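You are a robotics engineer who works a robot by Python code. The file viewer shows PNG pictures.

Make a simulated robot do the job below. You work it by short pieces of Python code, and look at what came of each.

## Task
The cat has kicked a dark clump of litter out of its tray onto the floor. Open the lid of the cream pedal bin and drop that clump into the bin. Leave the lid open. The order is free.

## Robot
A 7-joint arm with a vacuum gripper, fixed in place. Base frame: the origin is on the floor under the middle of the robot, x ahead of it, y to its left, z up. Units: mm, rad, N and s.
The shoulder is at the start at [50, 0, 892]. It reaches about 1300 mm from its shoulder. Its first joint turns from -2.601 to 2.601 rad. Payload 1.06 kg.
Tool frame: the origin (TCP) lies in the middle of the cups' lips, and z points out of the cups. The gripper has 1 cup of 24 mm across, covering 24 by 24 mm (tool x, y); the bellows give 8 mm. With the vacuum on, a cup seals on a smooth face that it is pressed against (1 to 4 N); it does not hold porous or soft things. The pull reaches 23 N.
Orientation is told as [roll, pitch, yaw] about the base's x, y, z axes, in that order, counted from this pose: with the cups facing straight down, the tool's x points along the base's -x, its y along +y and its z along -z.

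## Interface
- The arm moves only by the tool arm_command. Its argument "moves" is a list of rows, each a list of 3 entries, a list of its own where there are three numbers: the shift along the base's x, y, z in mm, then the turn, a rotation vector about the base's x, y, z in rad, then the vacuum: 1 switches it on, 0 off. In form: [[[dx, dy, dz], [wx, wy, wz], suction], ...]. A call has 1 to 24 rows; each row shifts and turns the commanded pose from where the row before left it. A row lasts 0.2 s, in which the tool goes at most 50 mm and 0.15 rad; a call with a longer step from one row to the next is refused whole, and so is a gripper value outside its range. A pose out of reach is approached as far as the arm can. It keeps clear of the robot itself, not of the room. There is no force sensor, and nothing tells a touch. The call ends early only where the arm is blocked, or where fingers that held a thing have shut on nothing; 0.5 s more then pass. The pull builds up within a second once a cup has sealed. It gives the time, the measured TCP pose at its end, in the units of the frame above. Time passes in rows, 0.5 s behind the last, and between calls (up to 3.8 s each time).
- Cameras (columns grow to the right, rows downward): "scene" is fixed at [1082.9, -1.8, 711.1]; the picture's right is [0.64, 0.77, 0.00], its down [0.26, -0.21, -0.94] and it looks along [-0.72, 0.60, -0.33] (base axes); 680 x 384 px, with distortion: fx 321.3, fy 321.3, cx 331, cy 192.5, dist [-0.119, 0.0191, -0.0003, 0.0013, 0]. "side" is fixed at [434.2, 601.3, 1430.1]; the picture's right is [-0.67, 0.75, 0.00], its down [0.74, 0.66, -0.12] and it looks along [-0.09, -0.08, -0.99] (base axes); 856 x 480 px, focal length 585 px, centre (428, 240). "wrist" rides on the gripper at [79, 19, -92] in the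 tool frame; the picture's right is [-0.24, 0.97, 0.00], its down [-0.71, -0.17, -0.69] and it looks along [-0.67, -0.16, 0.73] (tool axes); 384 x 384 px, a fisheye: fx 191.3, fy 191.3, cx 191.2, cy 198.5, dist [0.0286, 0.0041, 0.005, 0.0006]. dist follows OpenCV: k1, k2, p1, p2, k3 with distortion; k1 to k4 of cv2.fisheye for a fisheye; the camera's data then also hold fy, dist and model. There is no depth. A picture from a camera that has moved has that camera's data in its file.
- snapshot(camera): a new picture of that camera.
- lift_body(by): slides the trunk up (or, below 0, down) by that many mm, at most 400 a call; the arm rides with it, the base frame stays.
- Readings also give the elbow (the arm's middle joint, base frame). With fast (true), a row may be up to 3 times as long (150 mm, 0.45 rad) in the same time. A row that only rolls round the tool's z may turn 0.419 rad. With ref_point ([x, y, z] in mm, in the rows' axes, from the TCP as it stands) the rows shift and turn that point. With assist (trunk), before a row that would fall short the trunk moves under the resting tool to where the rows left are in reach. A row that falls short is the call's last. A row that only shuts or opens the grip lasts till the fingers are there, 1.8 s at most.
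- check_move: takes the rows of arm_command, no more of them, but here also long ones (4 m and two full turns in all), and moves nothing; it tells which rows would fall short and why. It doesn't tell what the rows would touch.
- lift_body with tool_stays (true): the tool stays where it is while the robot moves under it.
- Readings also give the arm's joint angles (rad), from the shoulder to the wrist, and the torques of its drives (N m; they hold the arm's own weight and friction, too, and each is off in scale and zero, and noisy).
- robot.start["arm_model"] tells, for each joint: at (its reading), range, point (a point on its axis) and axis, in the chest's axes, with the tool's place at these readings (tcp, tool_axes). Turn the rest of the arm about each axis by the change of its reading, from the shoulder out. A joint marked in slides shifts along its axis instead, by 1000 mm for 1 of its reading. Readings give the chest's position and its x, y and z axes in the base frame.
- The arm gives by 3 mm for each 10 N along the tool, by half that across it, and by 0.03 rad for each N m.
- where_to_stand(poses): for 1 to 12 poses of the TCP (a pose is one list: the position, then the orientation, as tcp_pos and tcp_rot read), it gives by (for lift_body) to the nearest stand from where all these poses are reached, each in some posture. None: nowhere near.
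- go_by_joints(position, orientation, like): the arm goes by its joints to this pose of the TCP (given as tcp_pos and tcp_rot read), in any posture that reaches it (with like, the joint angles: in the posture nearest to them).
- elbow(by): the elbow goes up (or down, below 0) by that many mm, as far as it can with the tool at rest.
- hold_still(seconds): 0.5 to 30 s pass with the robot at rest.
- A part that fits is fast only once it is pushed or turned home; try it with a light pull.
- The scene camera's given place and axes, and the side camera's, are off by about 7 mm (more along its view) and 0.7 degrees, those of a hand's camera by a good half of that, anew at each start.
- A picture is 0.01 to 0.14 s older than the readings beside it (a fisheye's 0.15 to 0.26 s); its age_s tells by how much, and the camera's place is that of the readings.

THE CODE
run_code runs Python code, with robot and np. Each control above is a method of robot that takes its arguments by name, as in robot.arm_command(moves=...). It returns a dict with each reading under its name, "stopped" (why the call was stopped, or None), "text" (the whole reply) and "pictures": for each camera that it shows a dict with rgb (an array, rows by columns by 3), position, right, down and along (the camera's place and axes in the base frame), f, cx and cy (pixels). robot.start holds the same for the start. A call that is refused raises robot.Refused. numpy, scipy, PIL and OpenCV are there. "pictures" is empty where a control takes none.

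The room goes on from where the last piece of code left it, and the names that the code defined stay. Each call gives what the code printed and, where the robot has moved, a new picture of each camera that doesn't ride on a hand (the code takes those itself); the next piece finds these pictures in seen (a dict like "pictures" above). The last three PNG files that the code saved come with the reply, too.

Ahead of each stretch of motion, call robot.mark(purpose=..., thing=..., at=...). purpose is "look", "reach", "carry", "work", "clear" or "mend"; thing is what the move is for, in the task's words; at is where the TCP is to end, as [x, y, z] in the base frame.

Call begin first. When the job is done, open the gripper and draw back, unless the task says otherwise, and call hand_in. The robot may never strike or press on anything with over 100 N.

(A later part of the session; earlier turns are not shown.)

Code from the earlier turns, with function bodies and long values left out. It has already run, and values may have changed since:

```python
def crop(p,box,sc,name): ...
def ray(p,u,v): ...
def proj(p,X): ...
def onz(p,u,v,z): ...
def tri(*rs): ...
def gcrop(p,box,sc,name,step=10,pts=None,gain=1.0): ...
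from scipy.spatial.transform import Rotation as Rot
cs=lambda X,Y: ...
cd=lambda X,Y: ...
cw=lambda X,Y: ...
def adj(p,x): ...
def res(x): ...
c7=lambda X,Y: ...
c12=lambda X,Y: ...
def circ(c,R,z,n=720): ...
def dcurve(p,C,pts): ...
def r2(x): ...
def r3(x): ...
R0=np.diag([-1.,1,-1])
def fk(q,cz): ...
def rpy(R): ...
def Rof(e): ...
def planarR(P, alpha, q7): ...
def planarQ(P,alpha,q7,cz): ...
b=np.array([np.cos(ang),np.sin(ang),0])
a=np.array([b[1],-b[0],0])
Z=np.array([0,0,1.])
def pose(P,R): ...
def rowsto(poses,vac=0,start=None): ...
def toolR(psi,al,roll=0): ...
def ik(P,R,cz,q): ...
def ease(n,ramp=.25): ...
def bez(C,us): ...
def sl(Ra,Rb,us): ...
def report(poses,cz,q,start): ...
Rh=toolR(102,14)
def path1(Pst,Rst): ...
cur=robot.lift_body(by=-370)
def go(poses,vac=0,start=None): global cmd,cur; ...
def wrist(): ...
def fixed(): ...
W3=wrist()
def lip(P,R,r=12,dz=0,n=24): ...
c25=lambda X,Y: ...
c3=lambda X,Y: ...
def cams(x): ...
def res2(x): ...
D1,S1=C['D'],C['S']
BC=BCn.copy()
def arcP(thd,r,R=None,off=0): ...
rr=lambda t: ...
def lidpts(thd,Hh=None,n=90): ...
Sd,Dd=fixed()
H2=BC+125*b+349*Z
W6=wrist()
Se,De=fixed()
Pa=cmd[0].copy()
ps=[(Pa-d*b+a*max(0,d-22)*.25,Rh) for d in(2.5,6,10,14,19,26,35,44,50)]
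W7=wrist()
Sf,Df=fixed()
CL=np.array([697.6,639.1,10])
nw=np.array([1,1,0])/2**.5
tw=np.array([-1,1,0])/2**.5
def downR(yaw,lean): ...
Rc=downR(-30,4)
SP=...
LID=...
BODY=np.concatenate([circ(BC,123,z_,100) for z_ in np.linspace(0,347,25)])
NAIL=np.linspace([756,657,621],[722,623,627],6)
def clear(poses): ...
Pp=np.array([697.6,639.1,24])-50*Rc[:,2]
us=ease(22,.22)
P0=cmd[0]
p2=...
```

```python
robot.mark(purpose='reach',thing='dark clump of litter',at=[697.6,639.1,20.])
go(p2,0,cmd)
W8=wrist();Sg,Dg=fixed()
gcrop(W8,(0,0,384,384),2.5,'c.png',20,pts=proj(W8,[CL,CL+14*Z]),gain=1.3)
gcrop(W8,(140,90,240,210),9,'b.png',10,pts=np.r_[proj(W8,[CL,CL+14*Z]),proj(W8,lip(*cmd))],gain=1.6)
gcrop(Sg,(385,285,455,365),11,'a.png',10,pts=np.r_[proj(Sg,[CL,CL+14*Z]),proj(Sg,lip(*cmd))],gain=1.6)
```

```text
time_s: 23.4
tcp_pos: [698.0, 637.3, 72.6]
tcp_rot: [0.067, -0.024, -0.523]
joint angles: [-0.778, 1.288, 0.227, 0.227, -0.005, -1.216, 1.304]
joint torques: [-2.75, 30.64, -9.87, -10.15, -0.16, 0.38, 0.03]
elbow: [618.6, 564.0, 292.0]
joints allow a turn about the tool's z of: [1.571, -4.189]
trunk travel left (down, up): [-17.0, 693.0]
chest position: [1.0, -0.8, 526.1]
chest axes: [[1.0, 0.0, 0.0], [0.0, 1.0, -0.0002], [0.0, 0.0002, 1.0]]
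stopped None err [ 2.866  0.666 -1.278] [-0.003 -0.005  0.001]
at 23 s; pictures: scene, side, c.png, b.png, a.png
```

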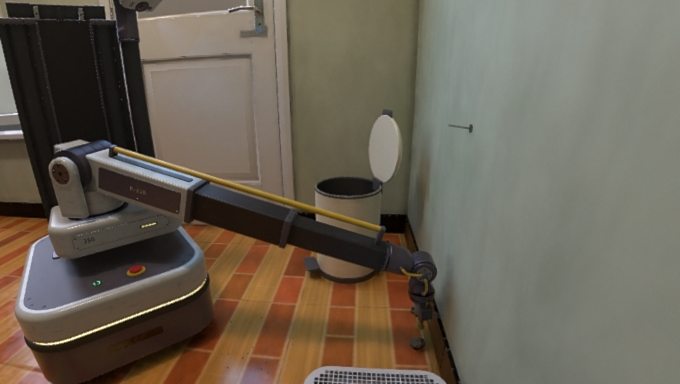

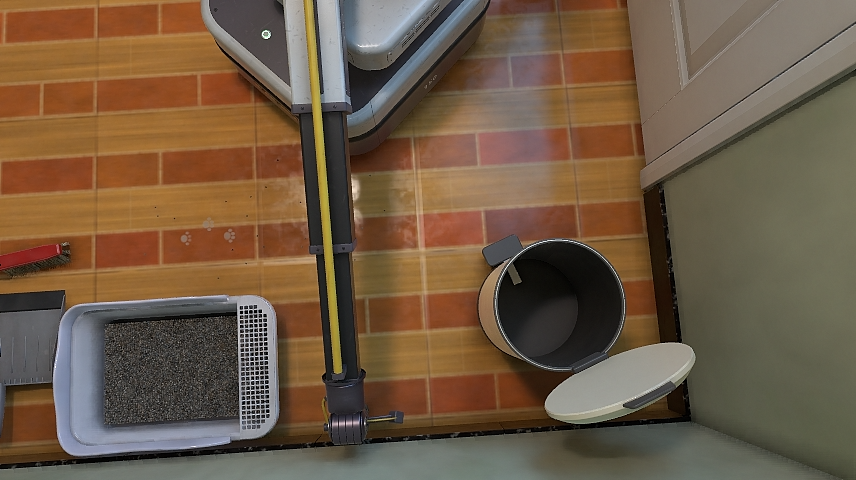

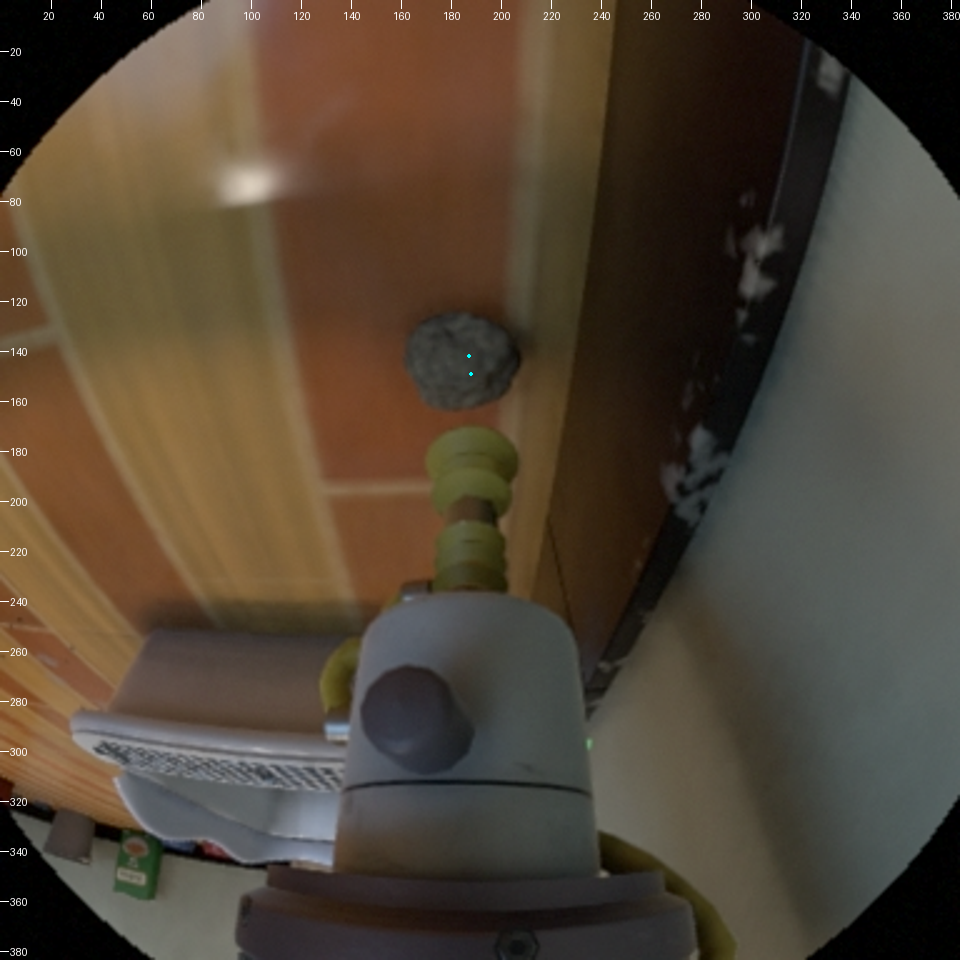

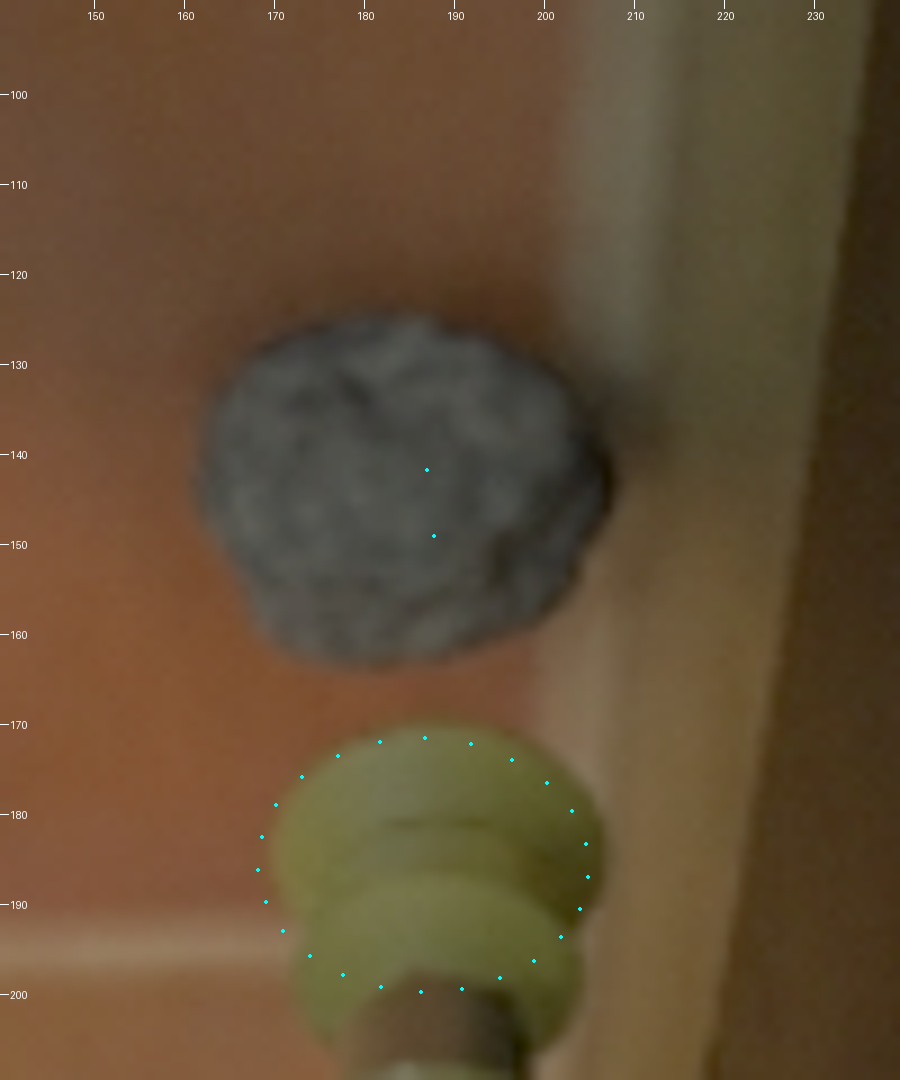

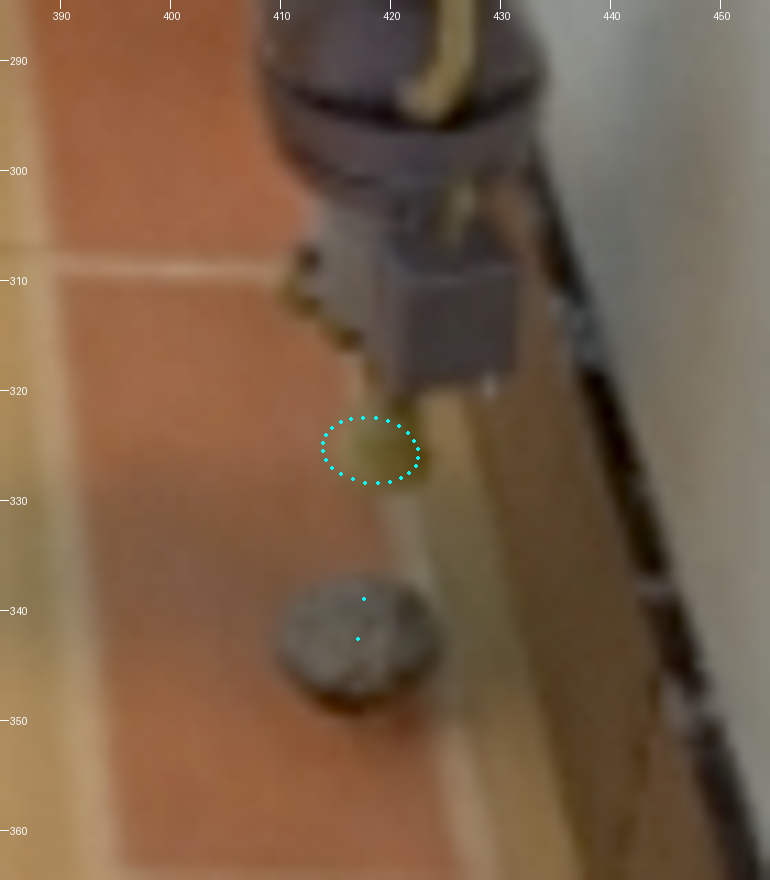

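```python
Xc,e=tri(ray(W8,183.8,143.8),ray(Sg,416.9,343));print(Xc,e)
Xt,e=tri(ray(W8,188.6,184.5),ray(Sg,419.3,325.9));print(Xt,e,cmd[0],cur['tcp_pos'])
print(tri(ray(W8,183.8,143.8),ray(Sg,416.9,343),ray(D1,360.4,411.2)))
print('floor pt',tri(ray(W8,126,194.3),ray(Sg,*cs(975,751))))
print(cmd[1].T@(W8['raw']['position']-np.array(cur['tcp_pos'])))
for p,(u0,u1,v0,v1) in[(W8,(161,207.5,124.2,163.8)),(Sg,(409.5,424.5,336.8,349.5))]:
    uc,vc=(u0+u1)/2,(v0+v1)/2;d=np.linalg.norm(Xc-p['position'])
    print(d*np.linalg.norm(ray(p,u0,vc)[1]-ray(p,u1,vc)[1]),d*np.linalg.norm(ray(p,uc,v0)[1]-ray(p,uc,v1)[1]),np.degrees(np.arcsin(-ray(p,uc,vc)[1][2])))
gcrop(W3,(110,305,145,340),16,'a.png',10,gain=1.5)
```

```text
[697.738 636.376  10.614] [1.0, 1.0]
[696.781 638.356  72.208] [0.9, 0.9] [695.134 636.634  73.878] [698.0, 637.3, 72.6]
(array([697.756, 636.884,  10.579]), [1.4, 0.8, 0.8])
floor pt (array([698.871, 537.233,  -0.672]), [1.4, 1.4])
[ 81.34   19.362 -92.088]
42.66590307484808 36.67616505176815 62.383029875801114
42.22707918663297 34.678527682898626 43.527993353795516
at 23 s; pictures: a.png
```

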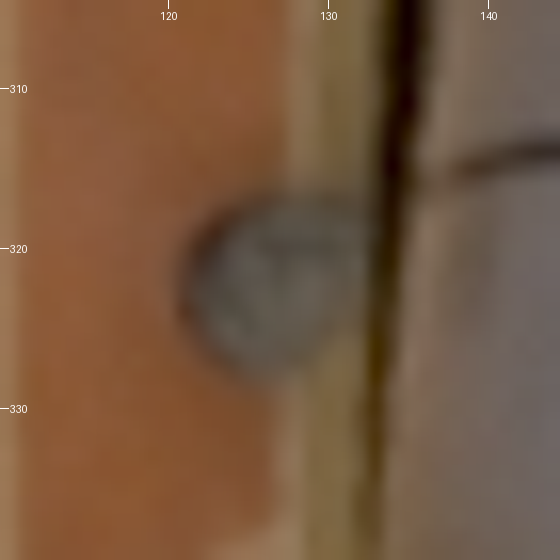

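```python
off=Xt-cmd[0]
Pg=np.array([697.3,636.6,19.5])-off
P0=cmd[0]
ps=[(P0+(Pg-P0)*u,Rc) for u in(.12,.36,.6,.78,.9,.97,1,1,1)]
robot.mark(purpose='reach',thing='dark clump of litter',at=[697.3,636.6,19.5])
go(ps,[0,0,0,1,1,1,1,1,1],cmd)
W9=wrist();Sh,Dh=fixed()
gcrop(W9,(130,130,250,250),8,'b.png',10,gain=1.6)
gcrop(W8,(130,130,250,250),8,'c.png',10,gain=1.6)
gcrop(Sh,(385,285,455,365),11,'a.png',10,gain=1.6)
```

```text
time_s: 25.2
tcp_pos: [696.8, 636.6, 23.6]
tcp_rot: [0.065, -0.021, -0.523]
joint angles: [-0.778, 1.237, 0.234, 0.234, -0.005, -1.171, 1.304]
joint torques: [-2.95, 4.56, -2.02, -0.21, 0.01, 0.46, 0.06]
elbow: [620.3, 562.4, 249.8]
joints allow a turn about the tool's z of: [1.571, -4.189]
trunk travel left (down, up): [-17.0, 693.0]
chest position: [0.8, -1.0, 526.1]
chest axes: [[1.0, 0.0, 0.0005], [0.0, 1.0, 0.0003], [-0.0005, -0.0003, 1.0]]
stopped None err [1.147 1.722 2.43 ] [-0.004 -0.001  0.001]
at 25 s; pictures: scene, side, b.png, c.png, a.png
```

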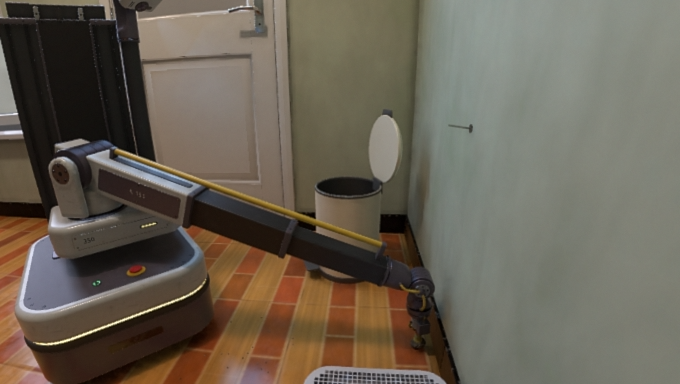

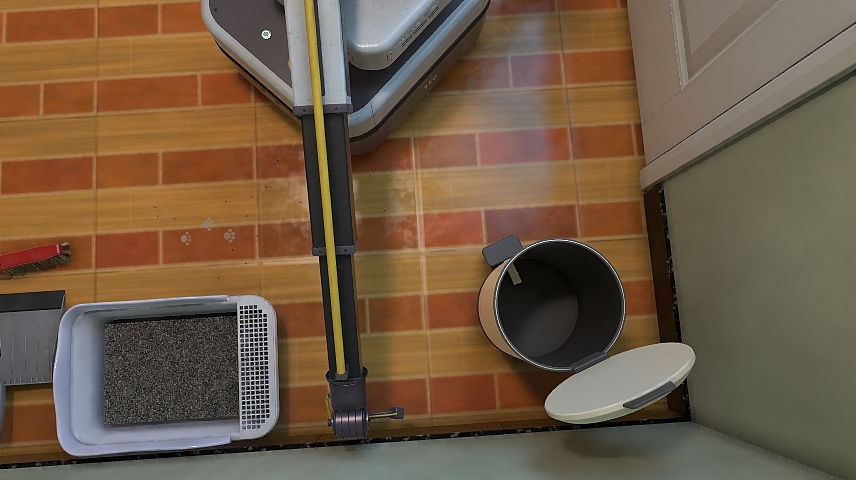

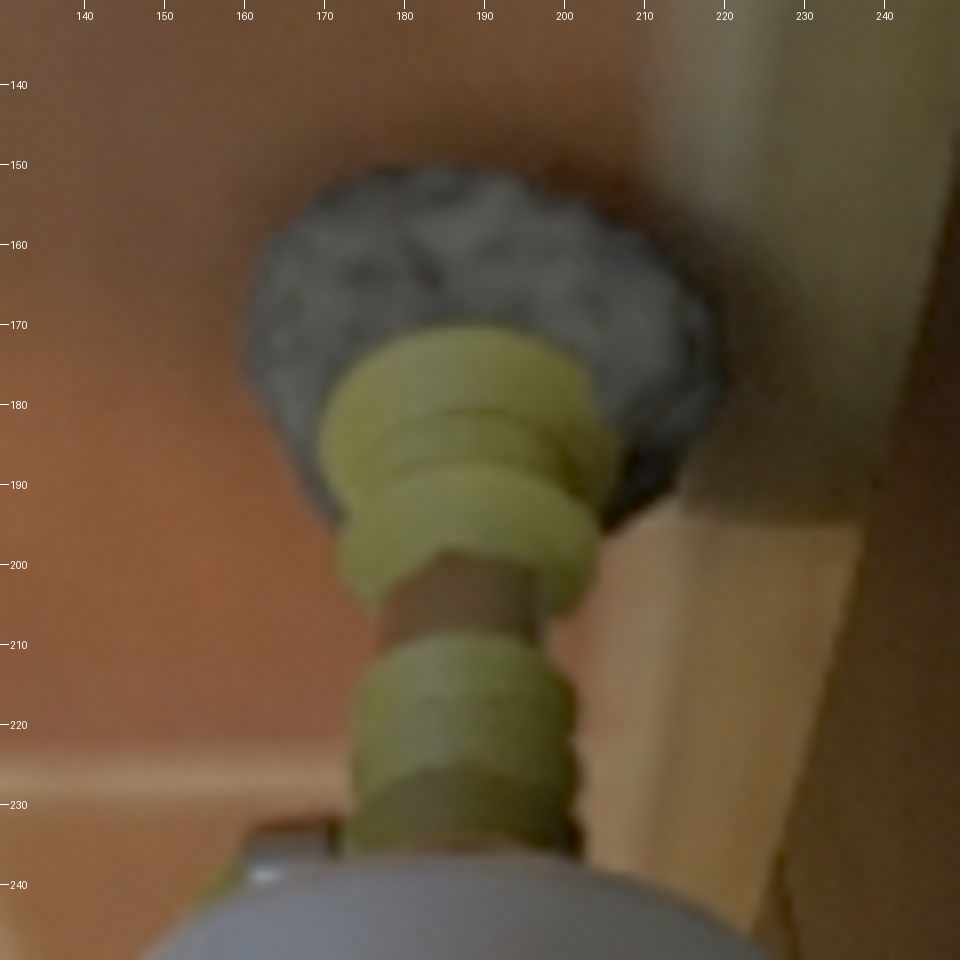

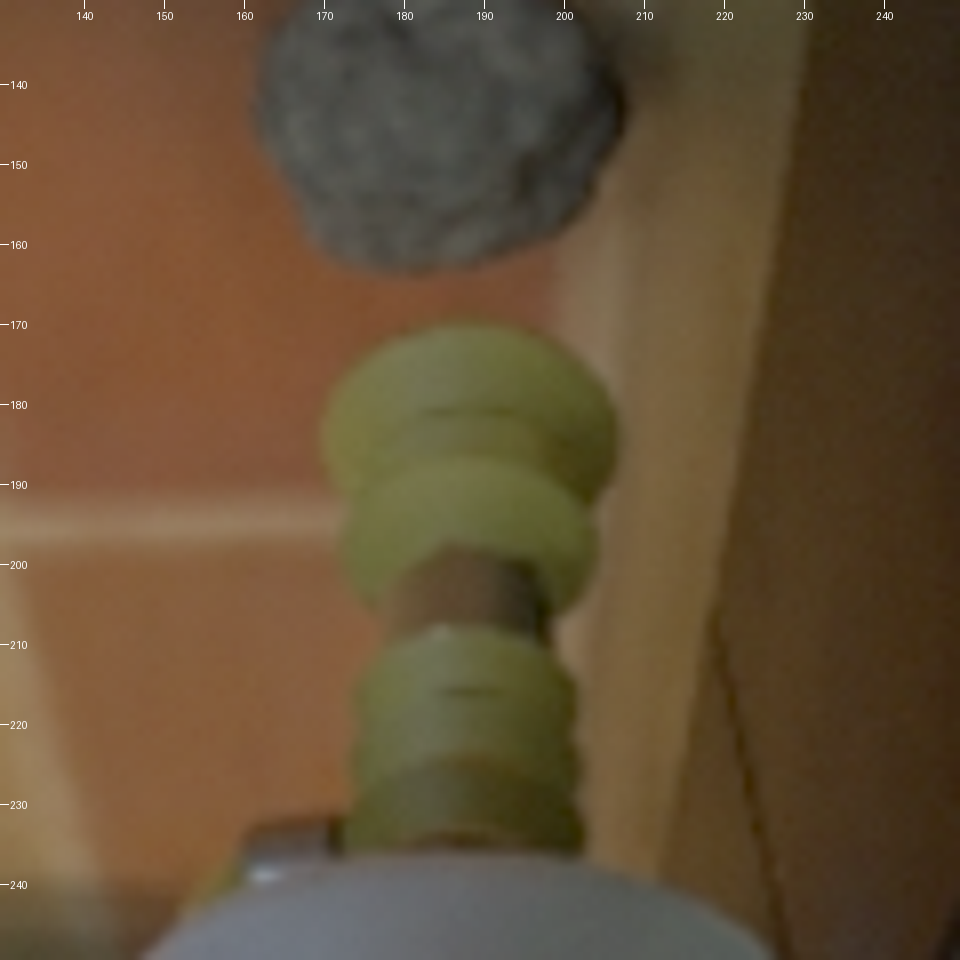

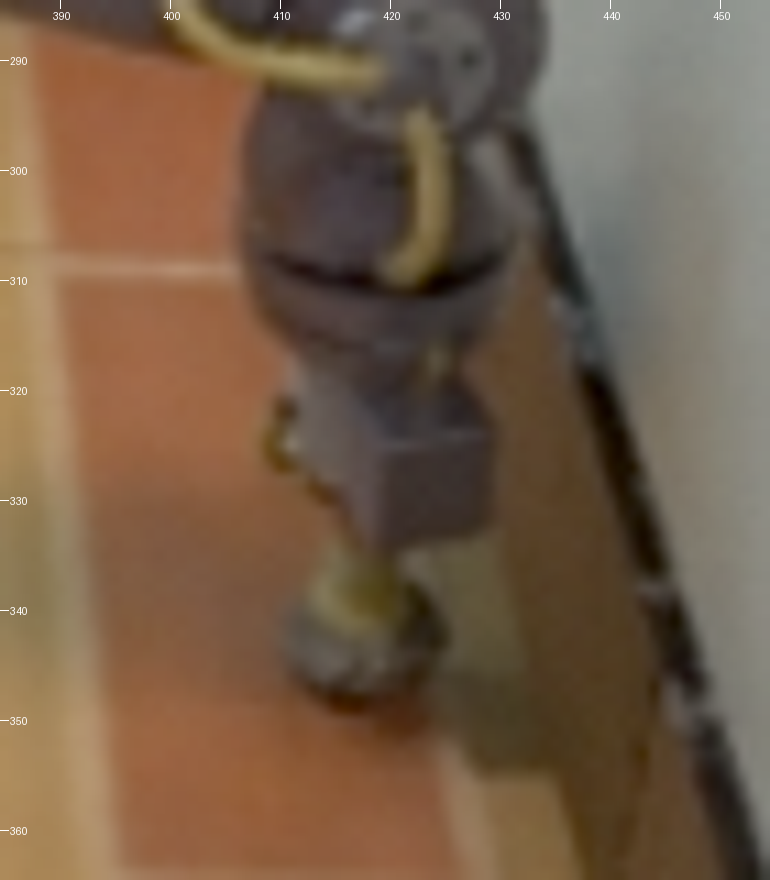

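```python
Pd=BC-8*b+320*Z;Rd=downR(-10,0)
robot.mark(purpose='carry',thing='dark clump of litter',at=list(map(float,Pd)))
P0=cmd[0]
ps=[(P0-d*Rc[:,2]+(d/60)**2*np.array([-6,-1,0]),Rc) for d in(3,10,22,38,52,60)]
go(ps,1,cmd)
W10=wrist();Si,Di=fixed()
gcrop(W10,(110,100,270,260),6,'b.png',10,gain=1.6)
gcrop(Si,(385,285,455,365),11,'a.png',10,gain=1.6)
us=ease(22,.22);P0=cmd[0]
p3=list(zip(bez([P0,P0+np.array([-70,0,230]),Pd+np.array([170,-50,190]),Pd+170*Z,Pd],us),sl(Rc,Rd,np.clip((us-.1)/.8,0,1))))
report(p3,526.1,cur['joint angles'],cmd);SP.append(((0,0,13),23));clear(p3)
print(robot.check_move(moves=rowsto(p3,1,cmd))['text'])
```

```text
time_s: 26.8
tcp_pos: [688.7, 631.1, 81.0]
tcp_rot: [0.067, -0.021, -0.523]
joint angles: [-0.782, 1.293, 0.22, 0.22, -0.005, -1.223, 1.306]
joint torques: [-2.19, 11.89, -3.71, -1.6, -0.07, 0.41, -0.03]
elbow: [609.3, 553.9, 300.6]
joints allow a turn about the tool's z of: [1.571, -4.189]
trunk travel left (down, up): [-17.0, 693.0]
chest position: [1.0, -0.8, 526.1]
chest axes: [[1.0, 0.0, 0.0], [0.0, 1.0, -0.0001], [0.0, 0.0001, 1.0]]
stopped None err [ 2.007  0.181 -0.024] [-0.002 -0.002  0.001]
[685. 631.  87.] q [-0.78  1.3   0.22  0.22  0.   -1.23  1.31] step 6 0.000 bin 461 wall 70/84
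[679. 631. 104.] q [-0.79  1.32  0.21  0.21 -0.   -1.25  1.31] step 18 0.000 bin 456 wall 74/87
[669. 632. 130.] q [-0.8   1.34  0.21  0.21 -0.   -1.27  1.32] step 28 0.000 bin 446 wall 80/94
[655. 635. 162.] q [-0.81  1.38  0.2   0.2  -0.   -1.31  1.32] step 35 0.010 bin 432 wall 88/101
[638. 639. 197.] q [-0.83  1.41  0.19  0.19 -0.   -1.35  1.32] step 38 0.024 bin 414 wall 98/110
[619. 644. 230.] q [-0.85  1.45  0.19  0.19 -0.   -1.39  1.32] step 39 0.024 bin 394 wall 108/119
[597. 650. 261.] q [-0.87  1.49  0.18  0.18 -0.   -1.43  1.32] step 39 0.024 bin 372 wall 118/129
[575. 657. 292.] q [-0.9   1.52  0.18  0.18 -0.   -1.47  1.32] step 39 0.024 bin 348 wall 129/139
[550. 665. 321.] q [-0.93  1.56  0.17  0.17 -0.   -1.51  1.32] step 39 0.024 bin 323 wall 141/150
[524. 674. 347.] q [-0.96  1.59  0.17  0.17 -0.   -1.55  1.33] step 39 0.024 bin 295 wall 154/161
[496. 684. 372.] q [-0.99  1.62  0.17  0.17 -0.   -1.58  1.34] step 39 0.024 bin 265 wall 167/173
[466. 694. 395.] q [-1.03  1.65  0.16  0.16 -0.   -1.62  1.36] step 39 0.024 bin 234 wall 180/186
[434. 705. 414.] q [-1.07  1.67  0.16  0.16 -0.   -1.65  1.38] step 39 0.024 bin 200 wall 195/200
[400. 717. 429.] q [-1.12  1.69  0.16  0.16 -0.   -1.67  1.4 ] step 39 0.024 bin 164 wall 211/215
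[365. 729. 438.] q [-1.16  1.7   0.16  0.16 -0.   -1.69  1.42] step 39 0.024 bin 127 wall 227/230
[328. 741. 439.] q [-1.21  1.7   0.16  0.16 -0.   -1.69  1.44] step 39 0.024 bin 89 wall 244/246
[294. 753. 428.] q [-1.26  1.69  0.16  0.16 -0.   -1.68  1.47] step 38 0.024 bin 52 wall 260/262
[266. 762. 403.] q [-1.29  1.66  0.16  0.16 -0.   -1.66  1.48] step 38 0.024 bin 24 wall 274/274
[251. 767. 372.] q [-1.31  1.62  0.16  0.16 -0.   -1.62  1.49] step 35 0.010 bin 10 wall 281/281
[245. 768. 344.] q [-1.32  1.58  0.16  0.16 -0.   -1.58  1.5 ] step 28 0.000 bin 8 wall 284/284
[244. 769. 326.] q [-1.32  1.56  0.16  0.16 -0.   -1.56  1.5 ] step 18 0.000 bin 8 wall 284/284
[244. 769. 320.] q [-1.32  1.55  0.16  0.16 -0.   -1.55  1.5 ] step 6 0.000 bin 8 wall 285/285
[685. 631.  87.] [321, 234, 291] 30
[679. 631. 104.] [313, 230, 279] 34
[669. 632. 130.] [298, 221, 258] 40
[655. 635. 162.] [271, 206, 230] 47
[638. 639. 197.] [241, 188, 203] 56
[619. 644. 230.] [211, 168, 181] 65
[597. 650. 261.] [182, 145, 166] 75
[575. 657. 292.] [155, 126, 159] 85
[550. 665. 321.] [131, 112, 161] 96
[524. 674. 347.] [110, 106, 173] 107
[496. 684. 372.] [96, 109, 193] 119
[466. 694. 395.] [89, 93, 219] 132
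[434. 705. 414.] [91, 71, 250] 146
[400. 717. 429.] [97, 57, 284] 161
[365. 729. 438.] [102, 55, 321] 176
[328. 741. 439.] [101, 63, 359] 192
[294. 753. 428.] [96, 75, 396] 208
[266. 762. 403.] [96, 84, 425] 220
[251. 767. 372.] [94, 90, 444] 227
[245. 768. 344.] [93, 75, 454] 230
[244. 769. 326.] [92, 59, 458] 231
[244. 769. 320.] [92, 53, 459] 231
every row is in reach
at 27 s; pictures: scene, side, b.png, a.png
```

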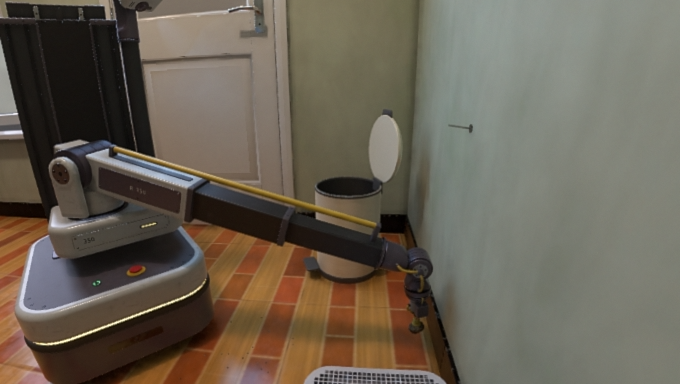

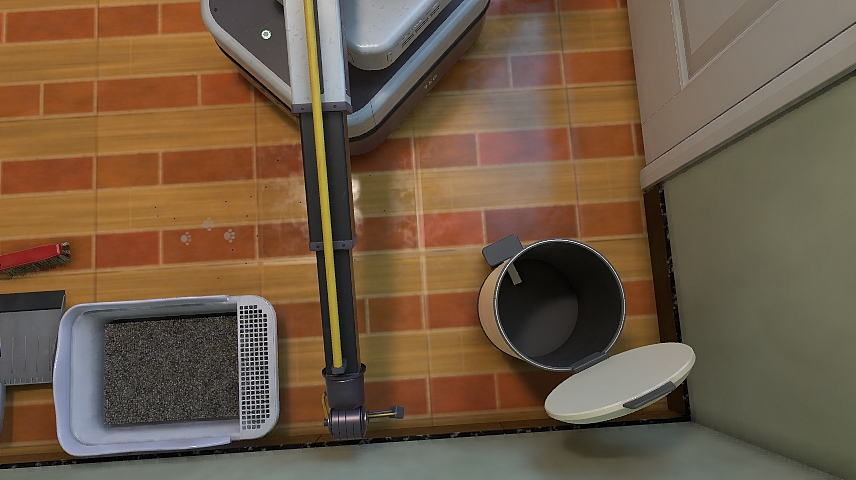

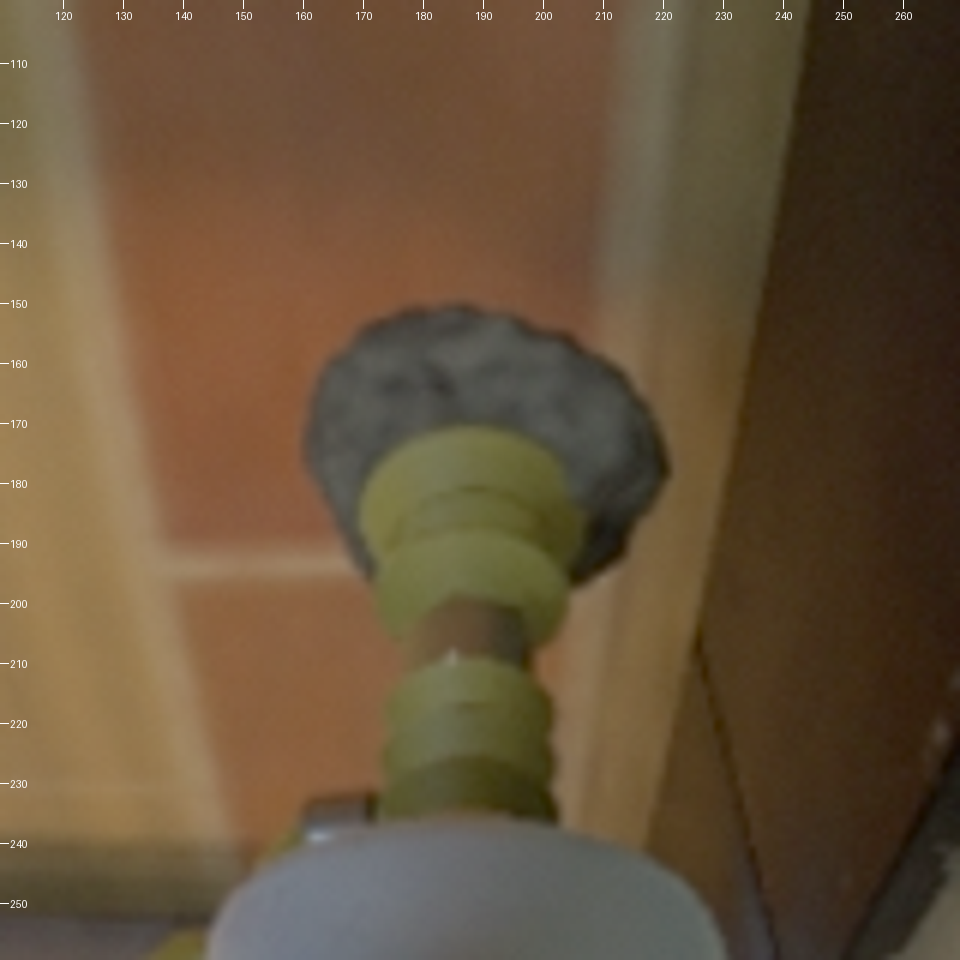

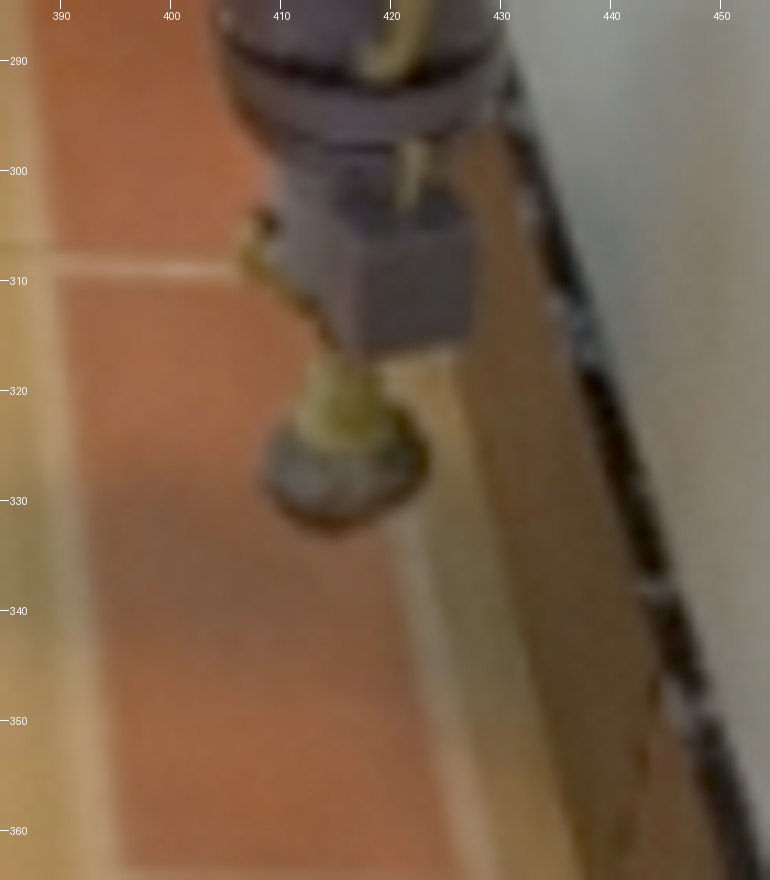

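```python
go(p3,1,cmd)
W11=wrist();gcrop(W11,(0,0,384,384),2,'c.png',20,gain=1.6)
```

```text
time_s: 31.7
tcp_pos: [244.8, 767.2, 319.2]
tcp_rot: [-0.002, -0.001, -0.175]
joint angles: [-1.321, 1.555, 0.155, 0.155, 0.0, -1.553, 1.496]
joint torques: [-2.13, 9.06, -0.31, -3.03, -0.15, 0.49, 0.08]
elbow: [219.0, 670.5, 513.8]
joints allow a turn about the tool's z of: [1.396, -4.363]
trunk travel left (down, up): [-17.0, 693.0]
chest position: [1.0, -0.8, 526.1]
chest axes: [[1.0, 0.0, 0.0], [0.0, 1.0, -0.0001], [0.0, 0.0001, 1.0]]
stopped None err [ 0.959 -1.593 -0.8  ] [-0.002 -0.001 -0.   ]
at 32 s; pictures: scene, side, c.png
```

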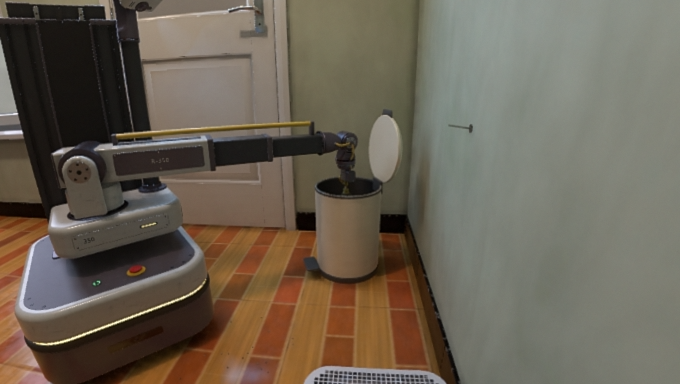

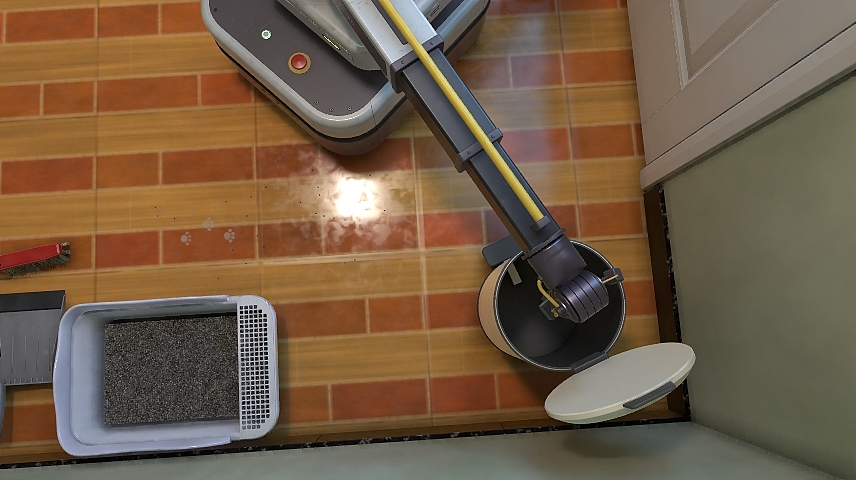

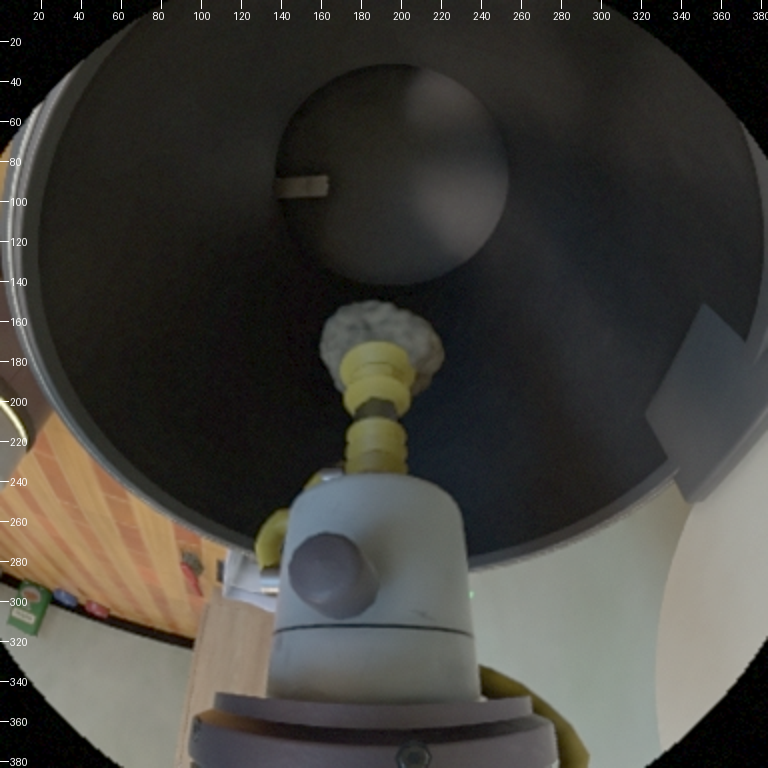

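```python
P0=cmd[0];Pe=P0-135*b+20*a+160*Z
robot.mark(purpose='clear',thing='dark clump of litter',at=list(map(float,Pe)))
go([cmd,cmd],0,cmd)
W12=wrist();gcrop(W12,(0,0,384,384),2,'a.png',20,gain=1.6)
before=W11['rgb'][155:168,172:200].mean();after=W12['rgb'][155:168,172:200].mean();print(before,after)
if after<.6*before:
    ps=[(P,Rd) for P in bez([P0,P0+120*Z,Pe],ease(9,.3))]
    go(ps,0,cmd)
    W13=wrist();gcrop(W13,(0,0,384,384),2,'c.png',20,gain=1.6)
    Sj,Dj=fixed();gcrop(Dj,(470,225,720,465),4,'b.png',10,pts=np.r_[proj(Dj,lidpts(94,H2)),proj(Dj,circ(BC,123,346,60))],gain=1.5)
```

```text
time_s: 32.7
tcp_pos: [245.0, 767.2, 319.3]
tcp_rot: [-0.002, -0.001, -0.175]
joint angles: [-1.321, 1.555, 0.155, 0.155, 0.0, -1.553, 1.496]
joint torques: [-2.23, 26.11, -1.4, -3.41, 0.04, 0.27, 0.01]
elbow: [219.0, 670.5, 513.8]
joints allow a turn about the tool's z of: [1.396, -4.363]
trunk travel left (down, up): [-17.0, 693.0]
chest position: [1.0, -0.8, 526.1]
chest axes: [[1.0, 0.0, 0.0], [0.0, 1.0, -0.0002], [0.0, 0.0002, 1.0]]
stopped None err [ 1.159 -1.593 -0.7  ] [-0.002 -0.001 -0.   ]
43.66483516483517 2.779304029304029
time_s: 35.0
tcp_pos: [208.9, 637.8, 481.3]
tcp_rot: [0.0, -0.001, -0.175]
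joint angles: [-1.326, 1.794, 0.098, 0.098, 0.0, -1.792, 1.501]
joint torques: [-2.09, 22.05, 6.66, 3.38, 0.04, 0.16, -0.04]
elbow: [184.4, 545.4, 652.4]
joints allow a turn about the tool's z of: [1.396, -4.363]
trunk travel left (down, up): [-17.0, 693.0]
chest position: [1.0, -0.8, 526.1]
chest axes: [[1.0, 0.0, 0.0], [0.0, 1.0, -0.0002], [0.0, 0.0002, 1.0]]
stopped None err [1.238 0.597 1.3  ] [-0.    -0.001 -0.   ]
at 35 s; pictures: scene, side, a.png, c.png, b.png
```

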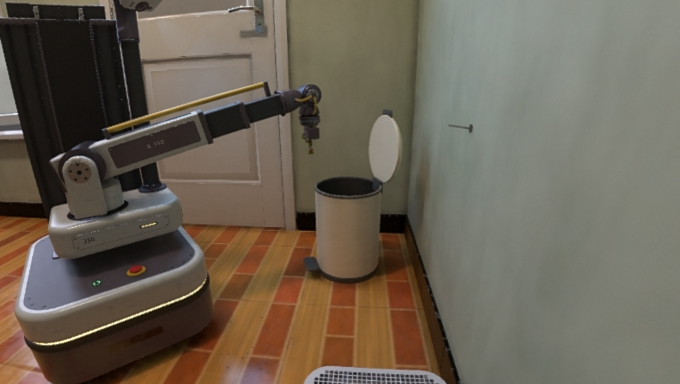

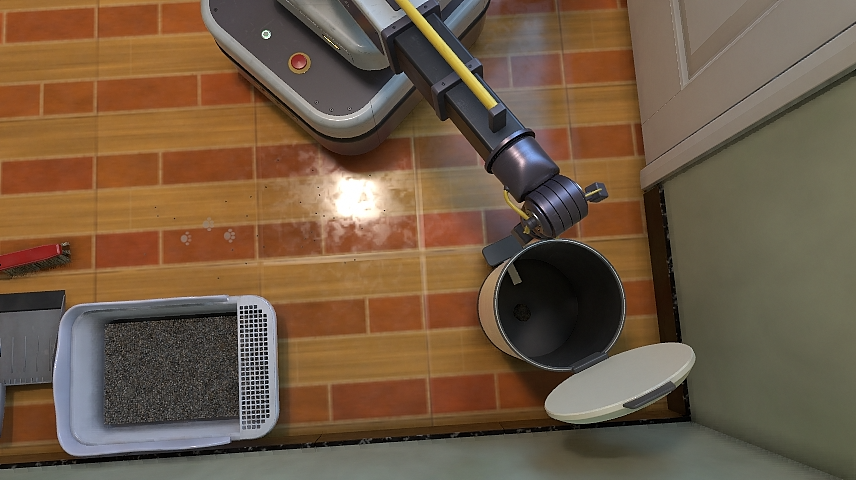

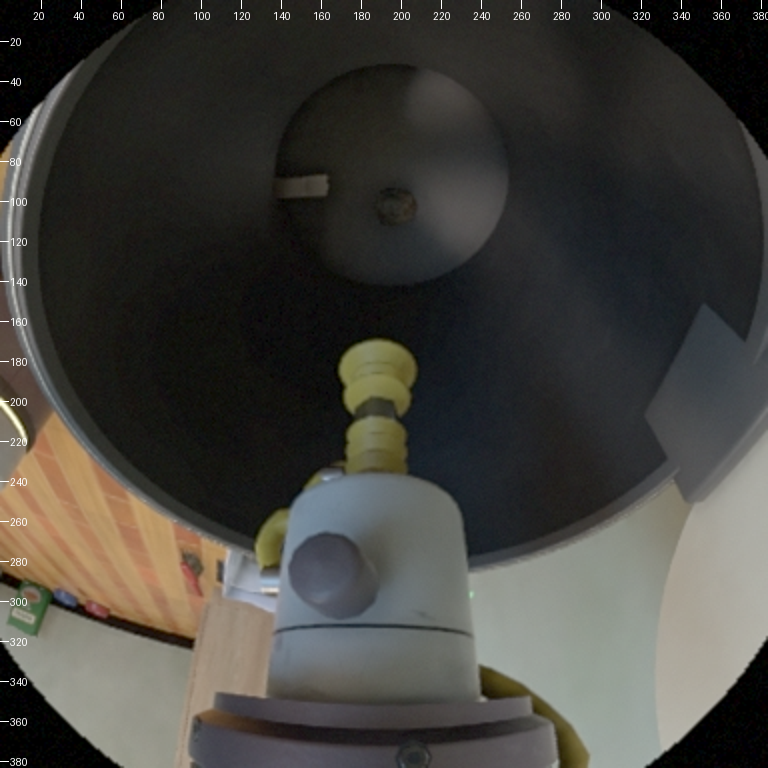

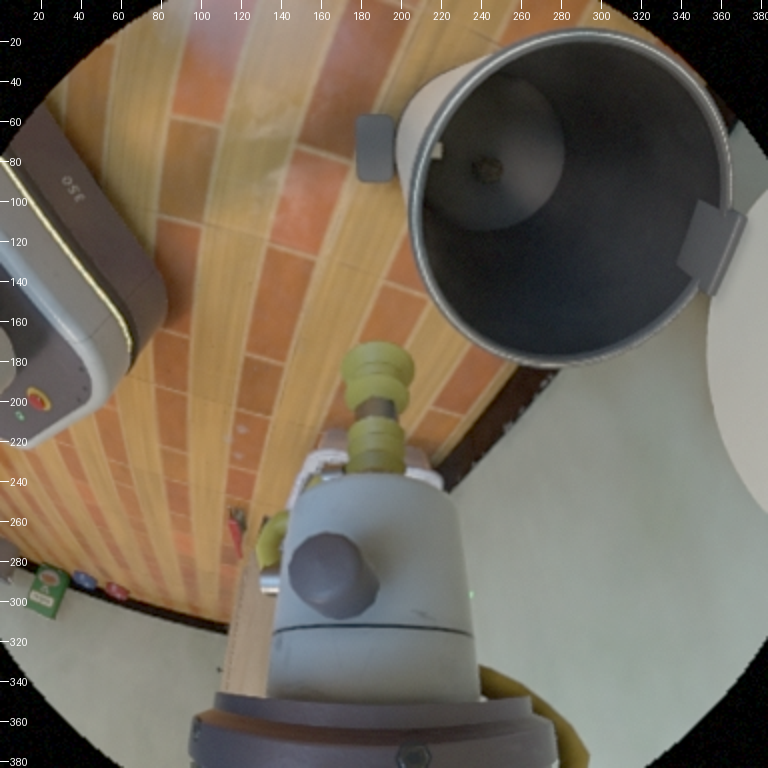

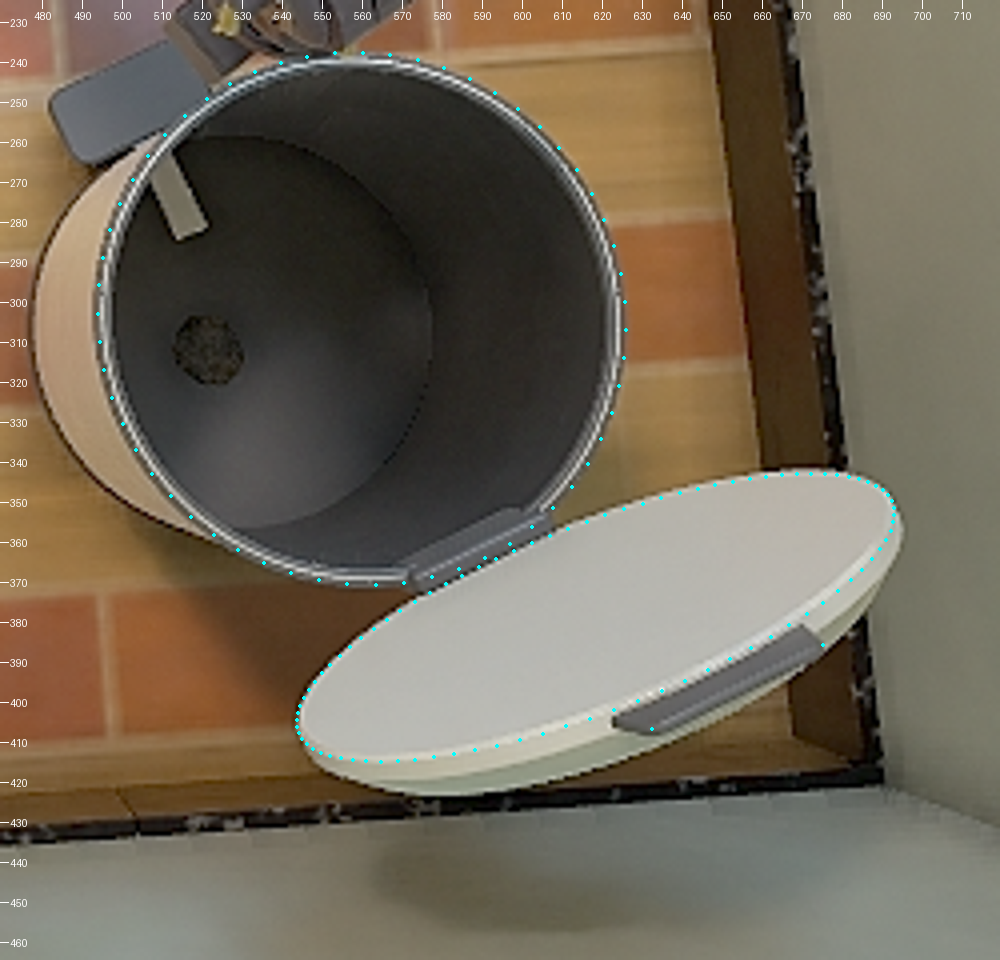

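Request:
hand_in()

```text
Handed in.
```

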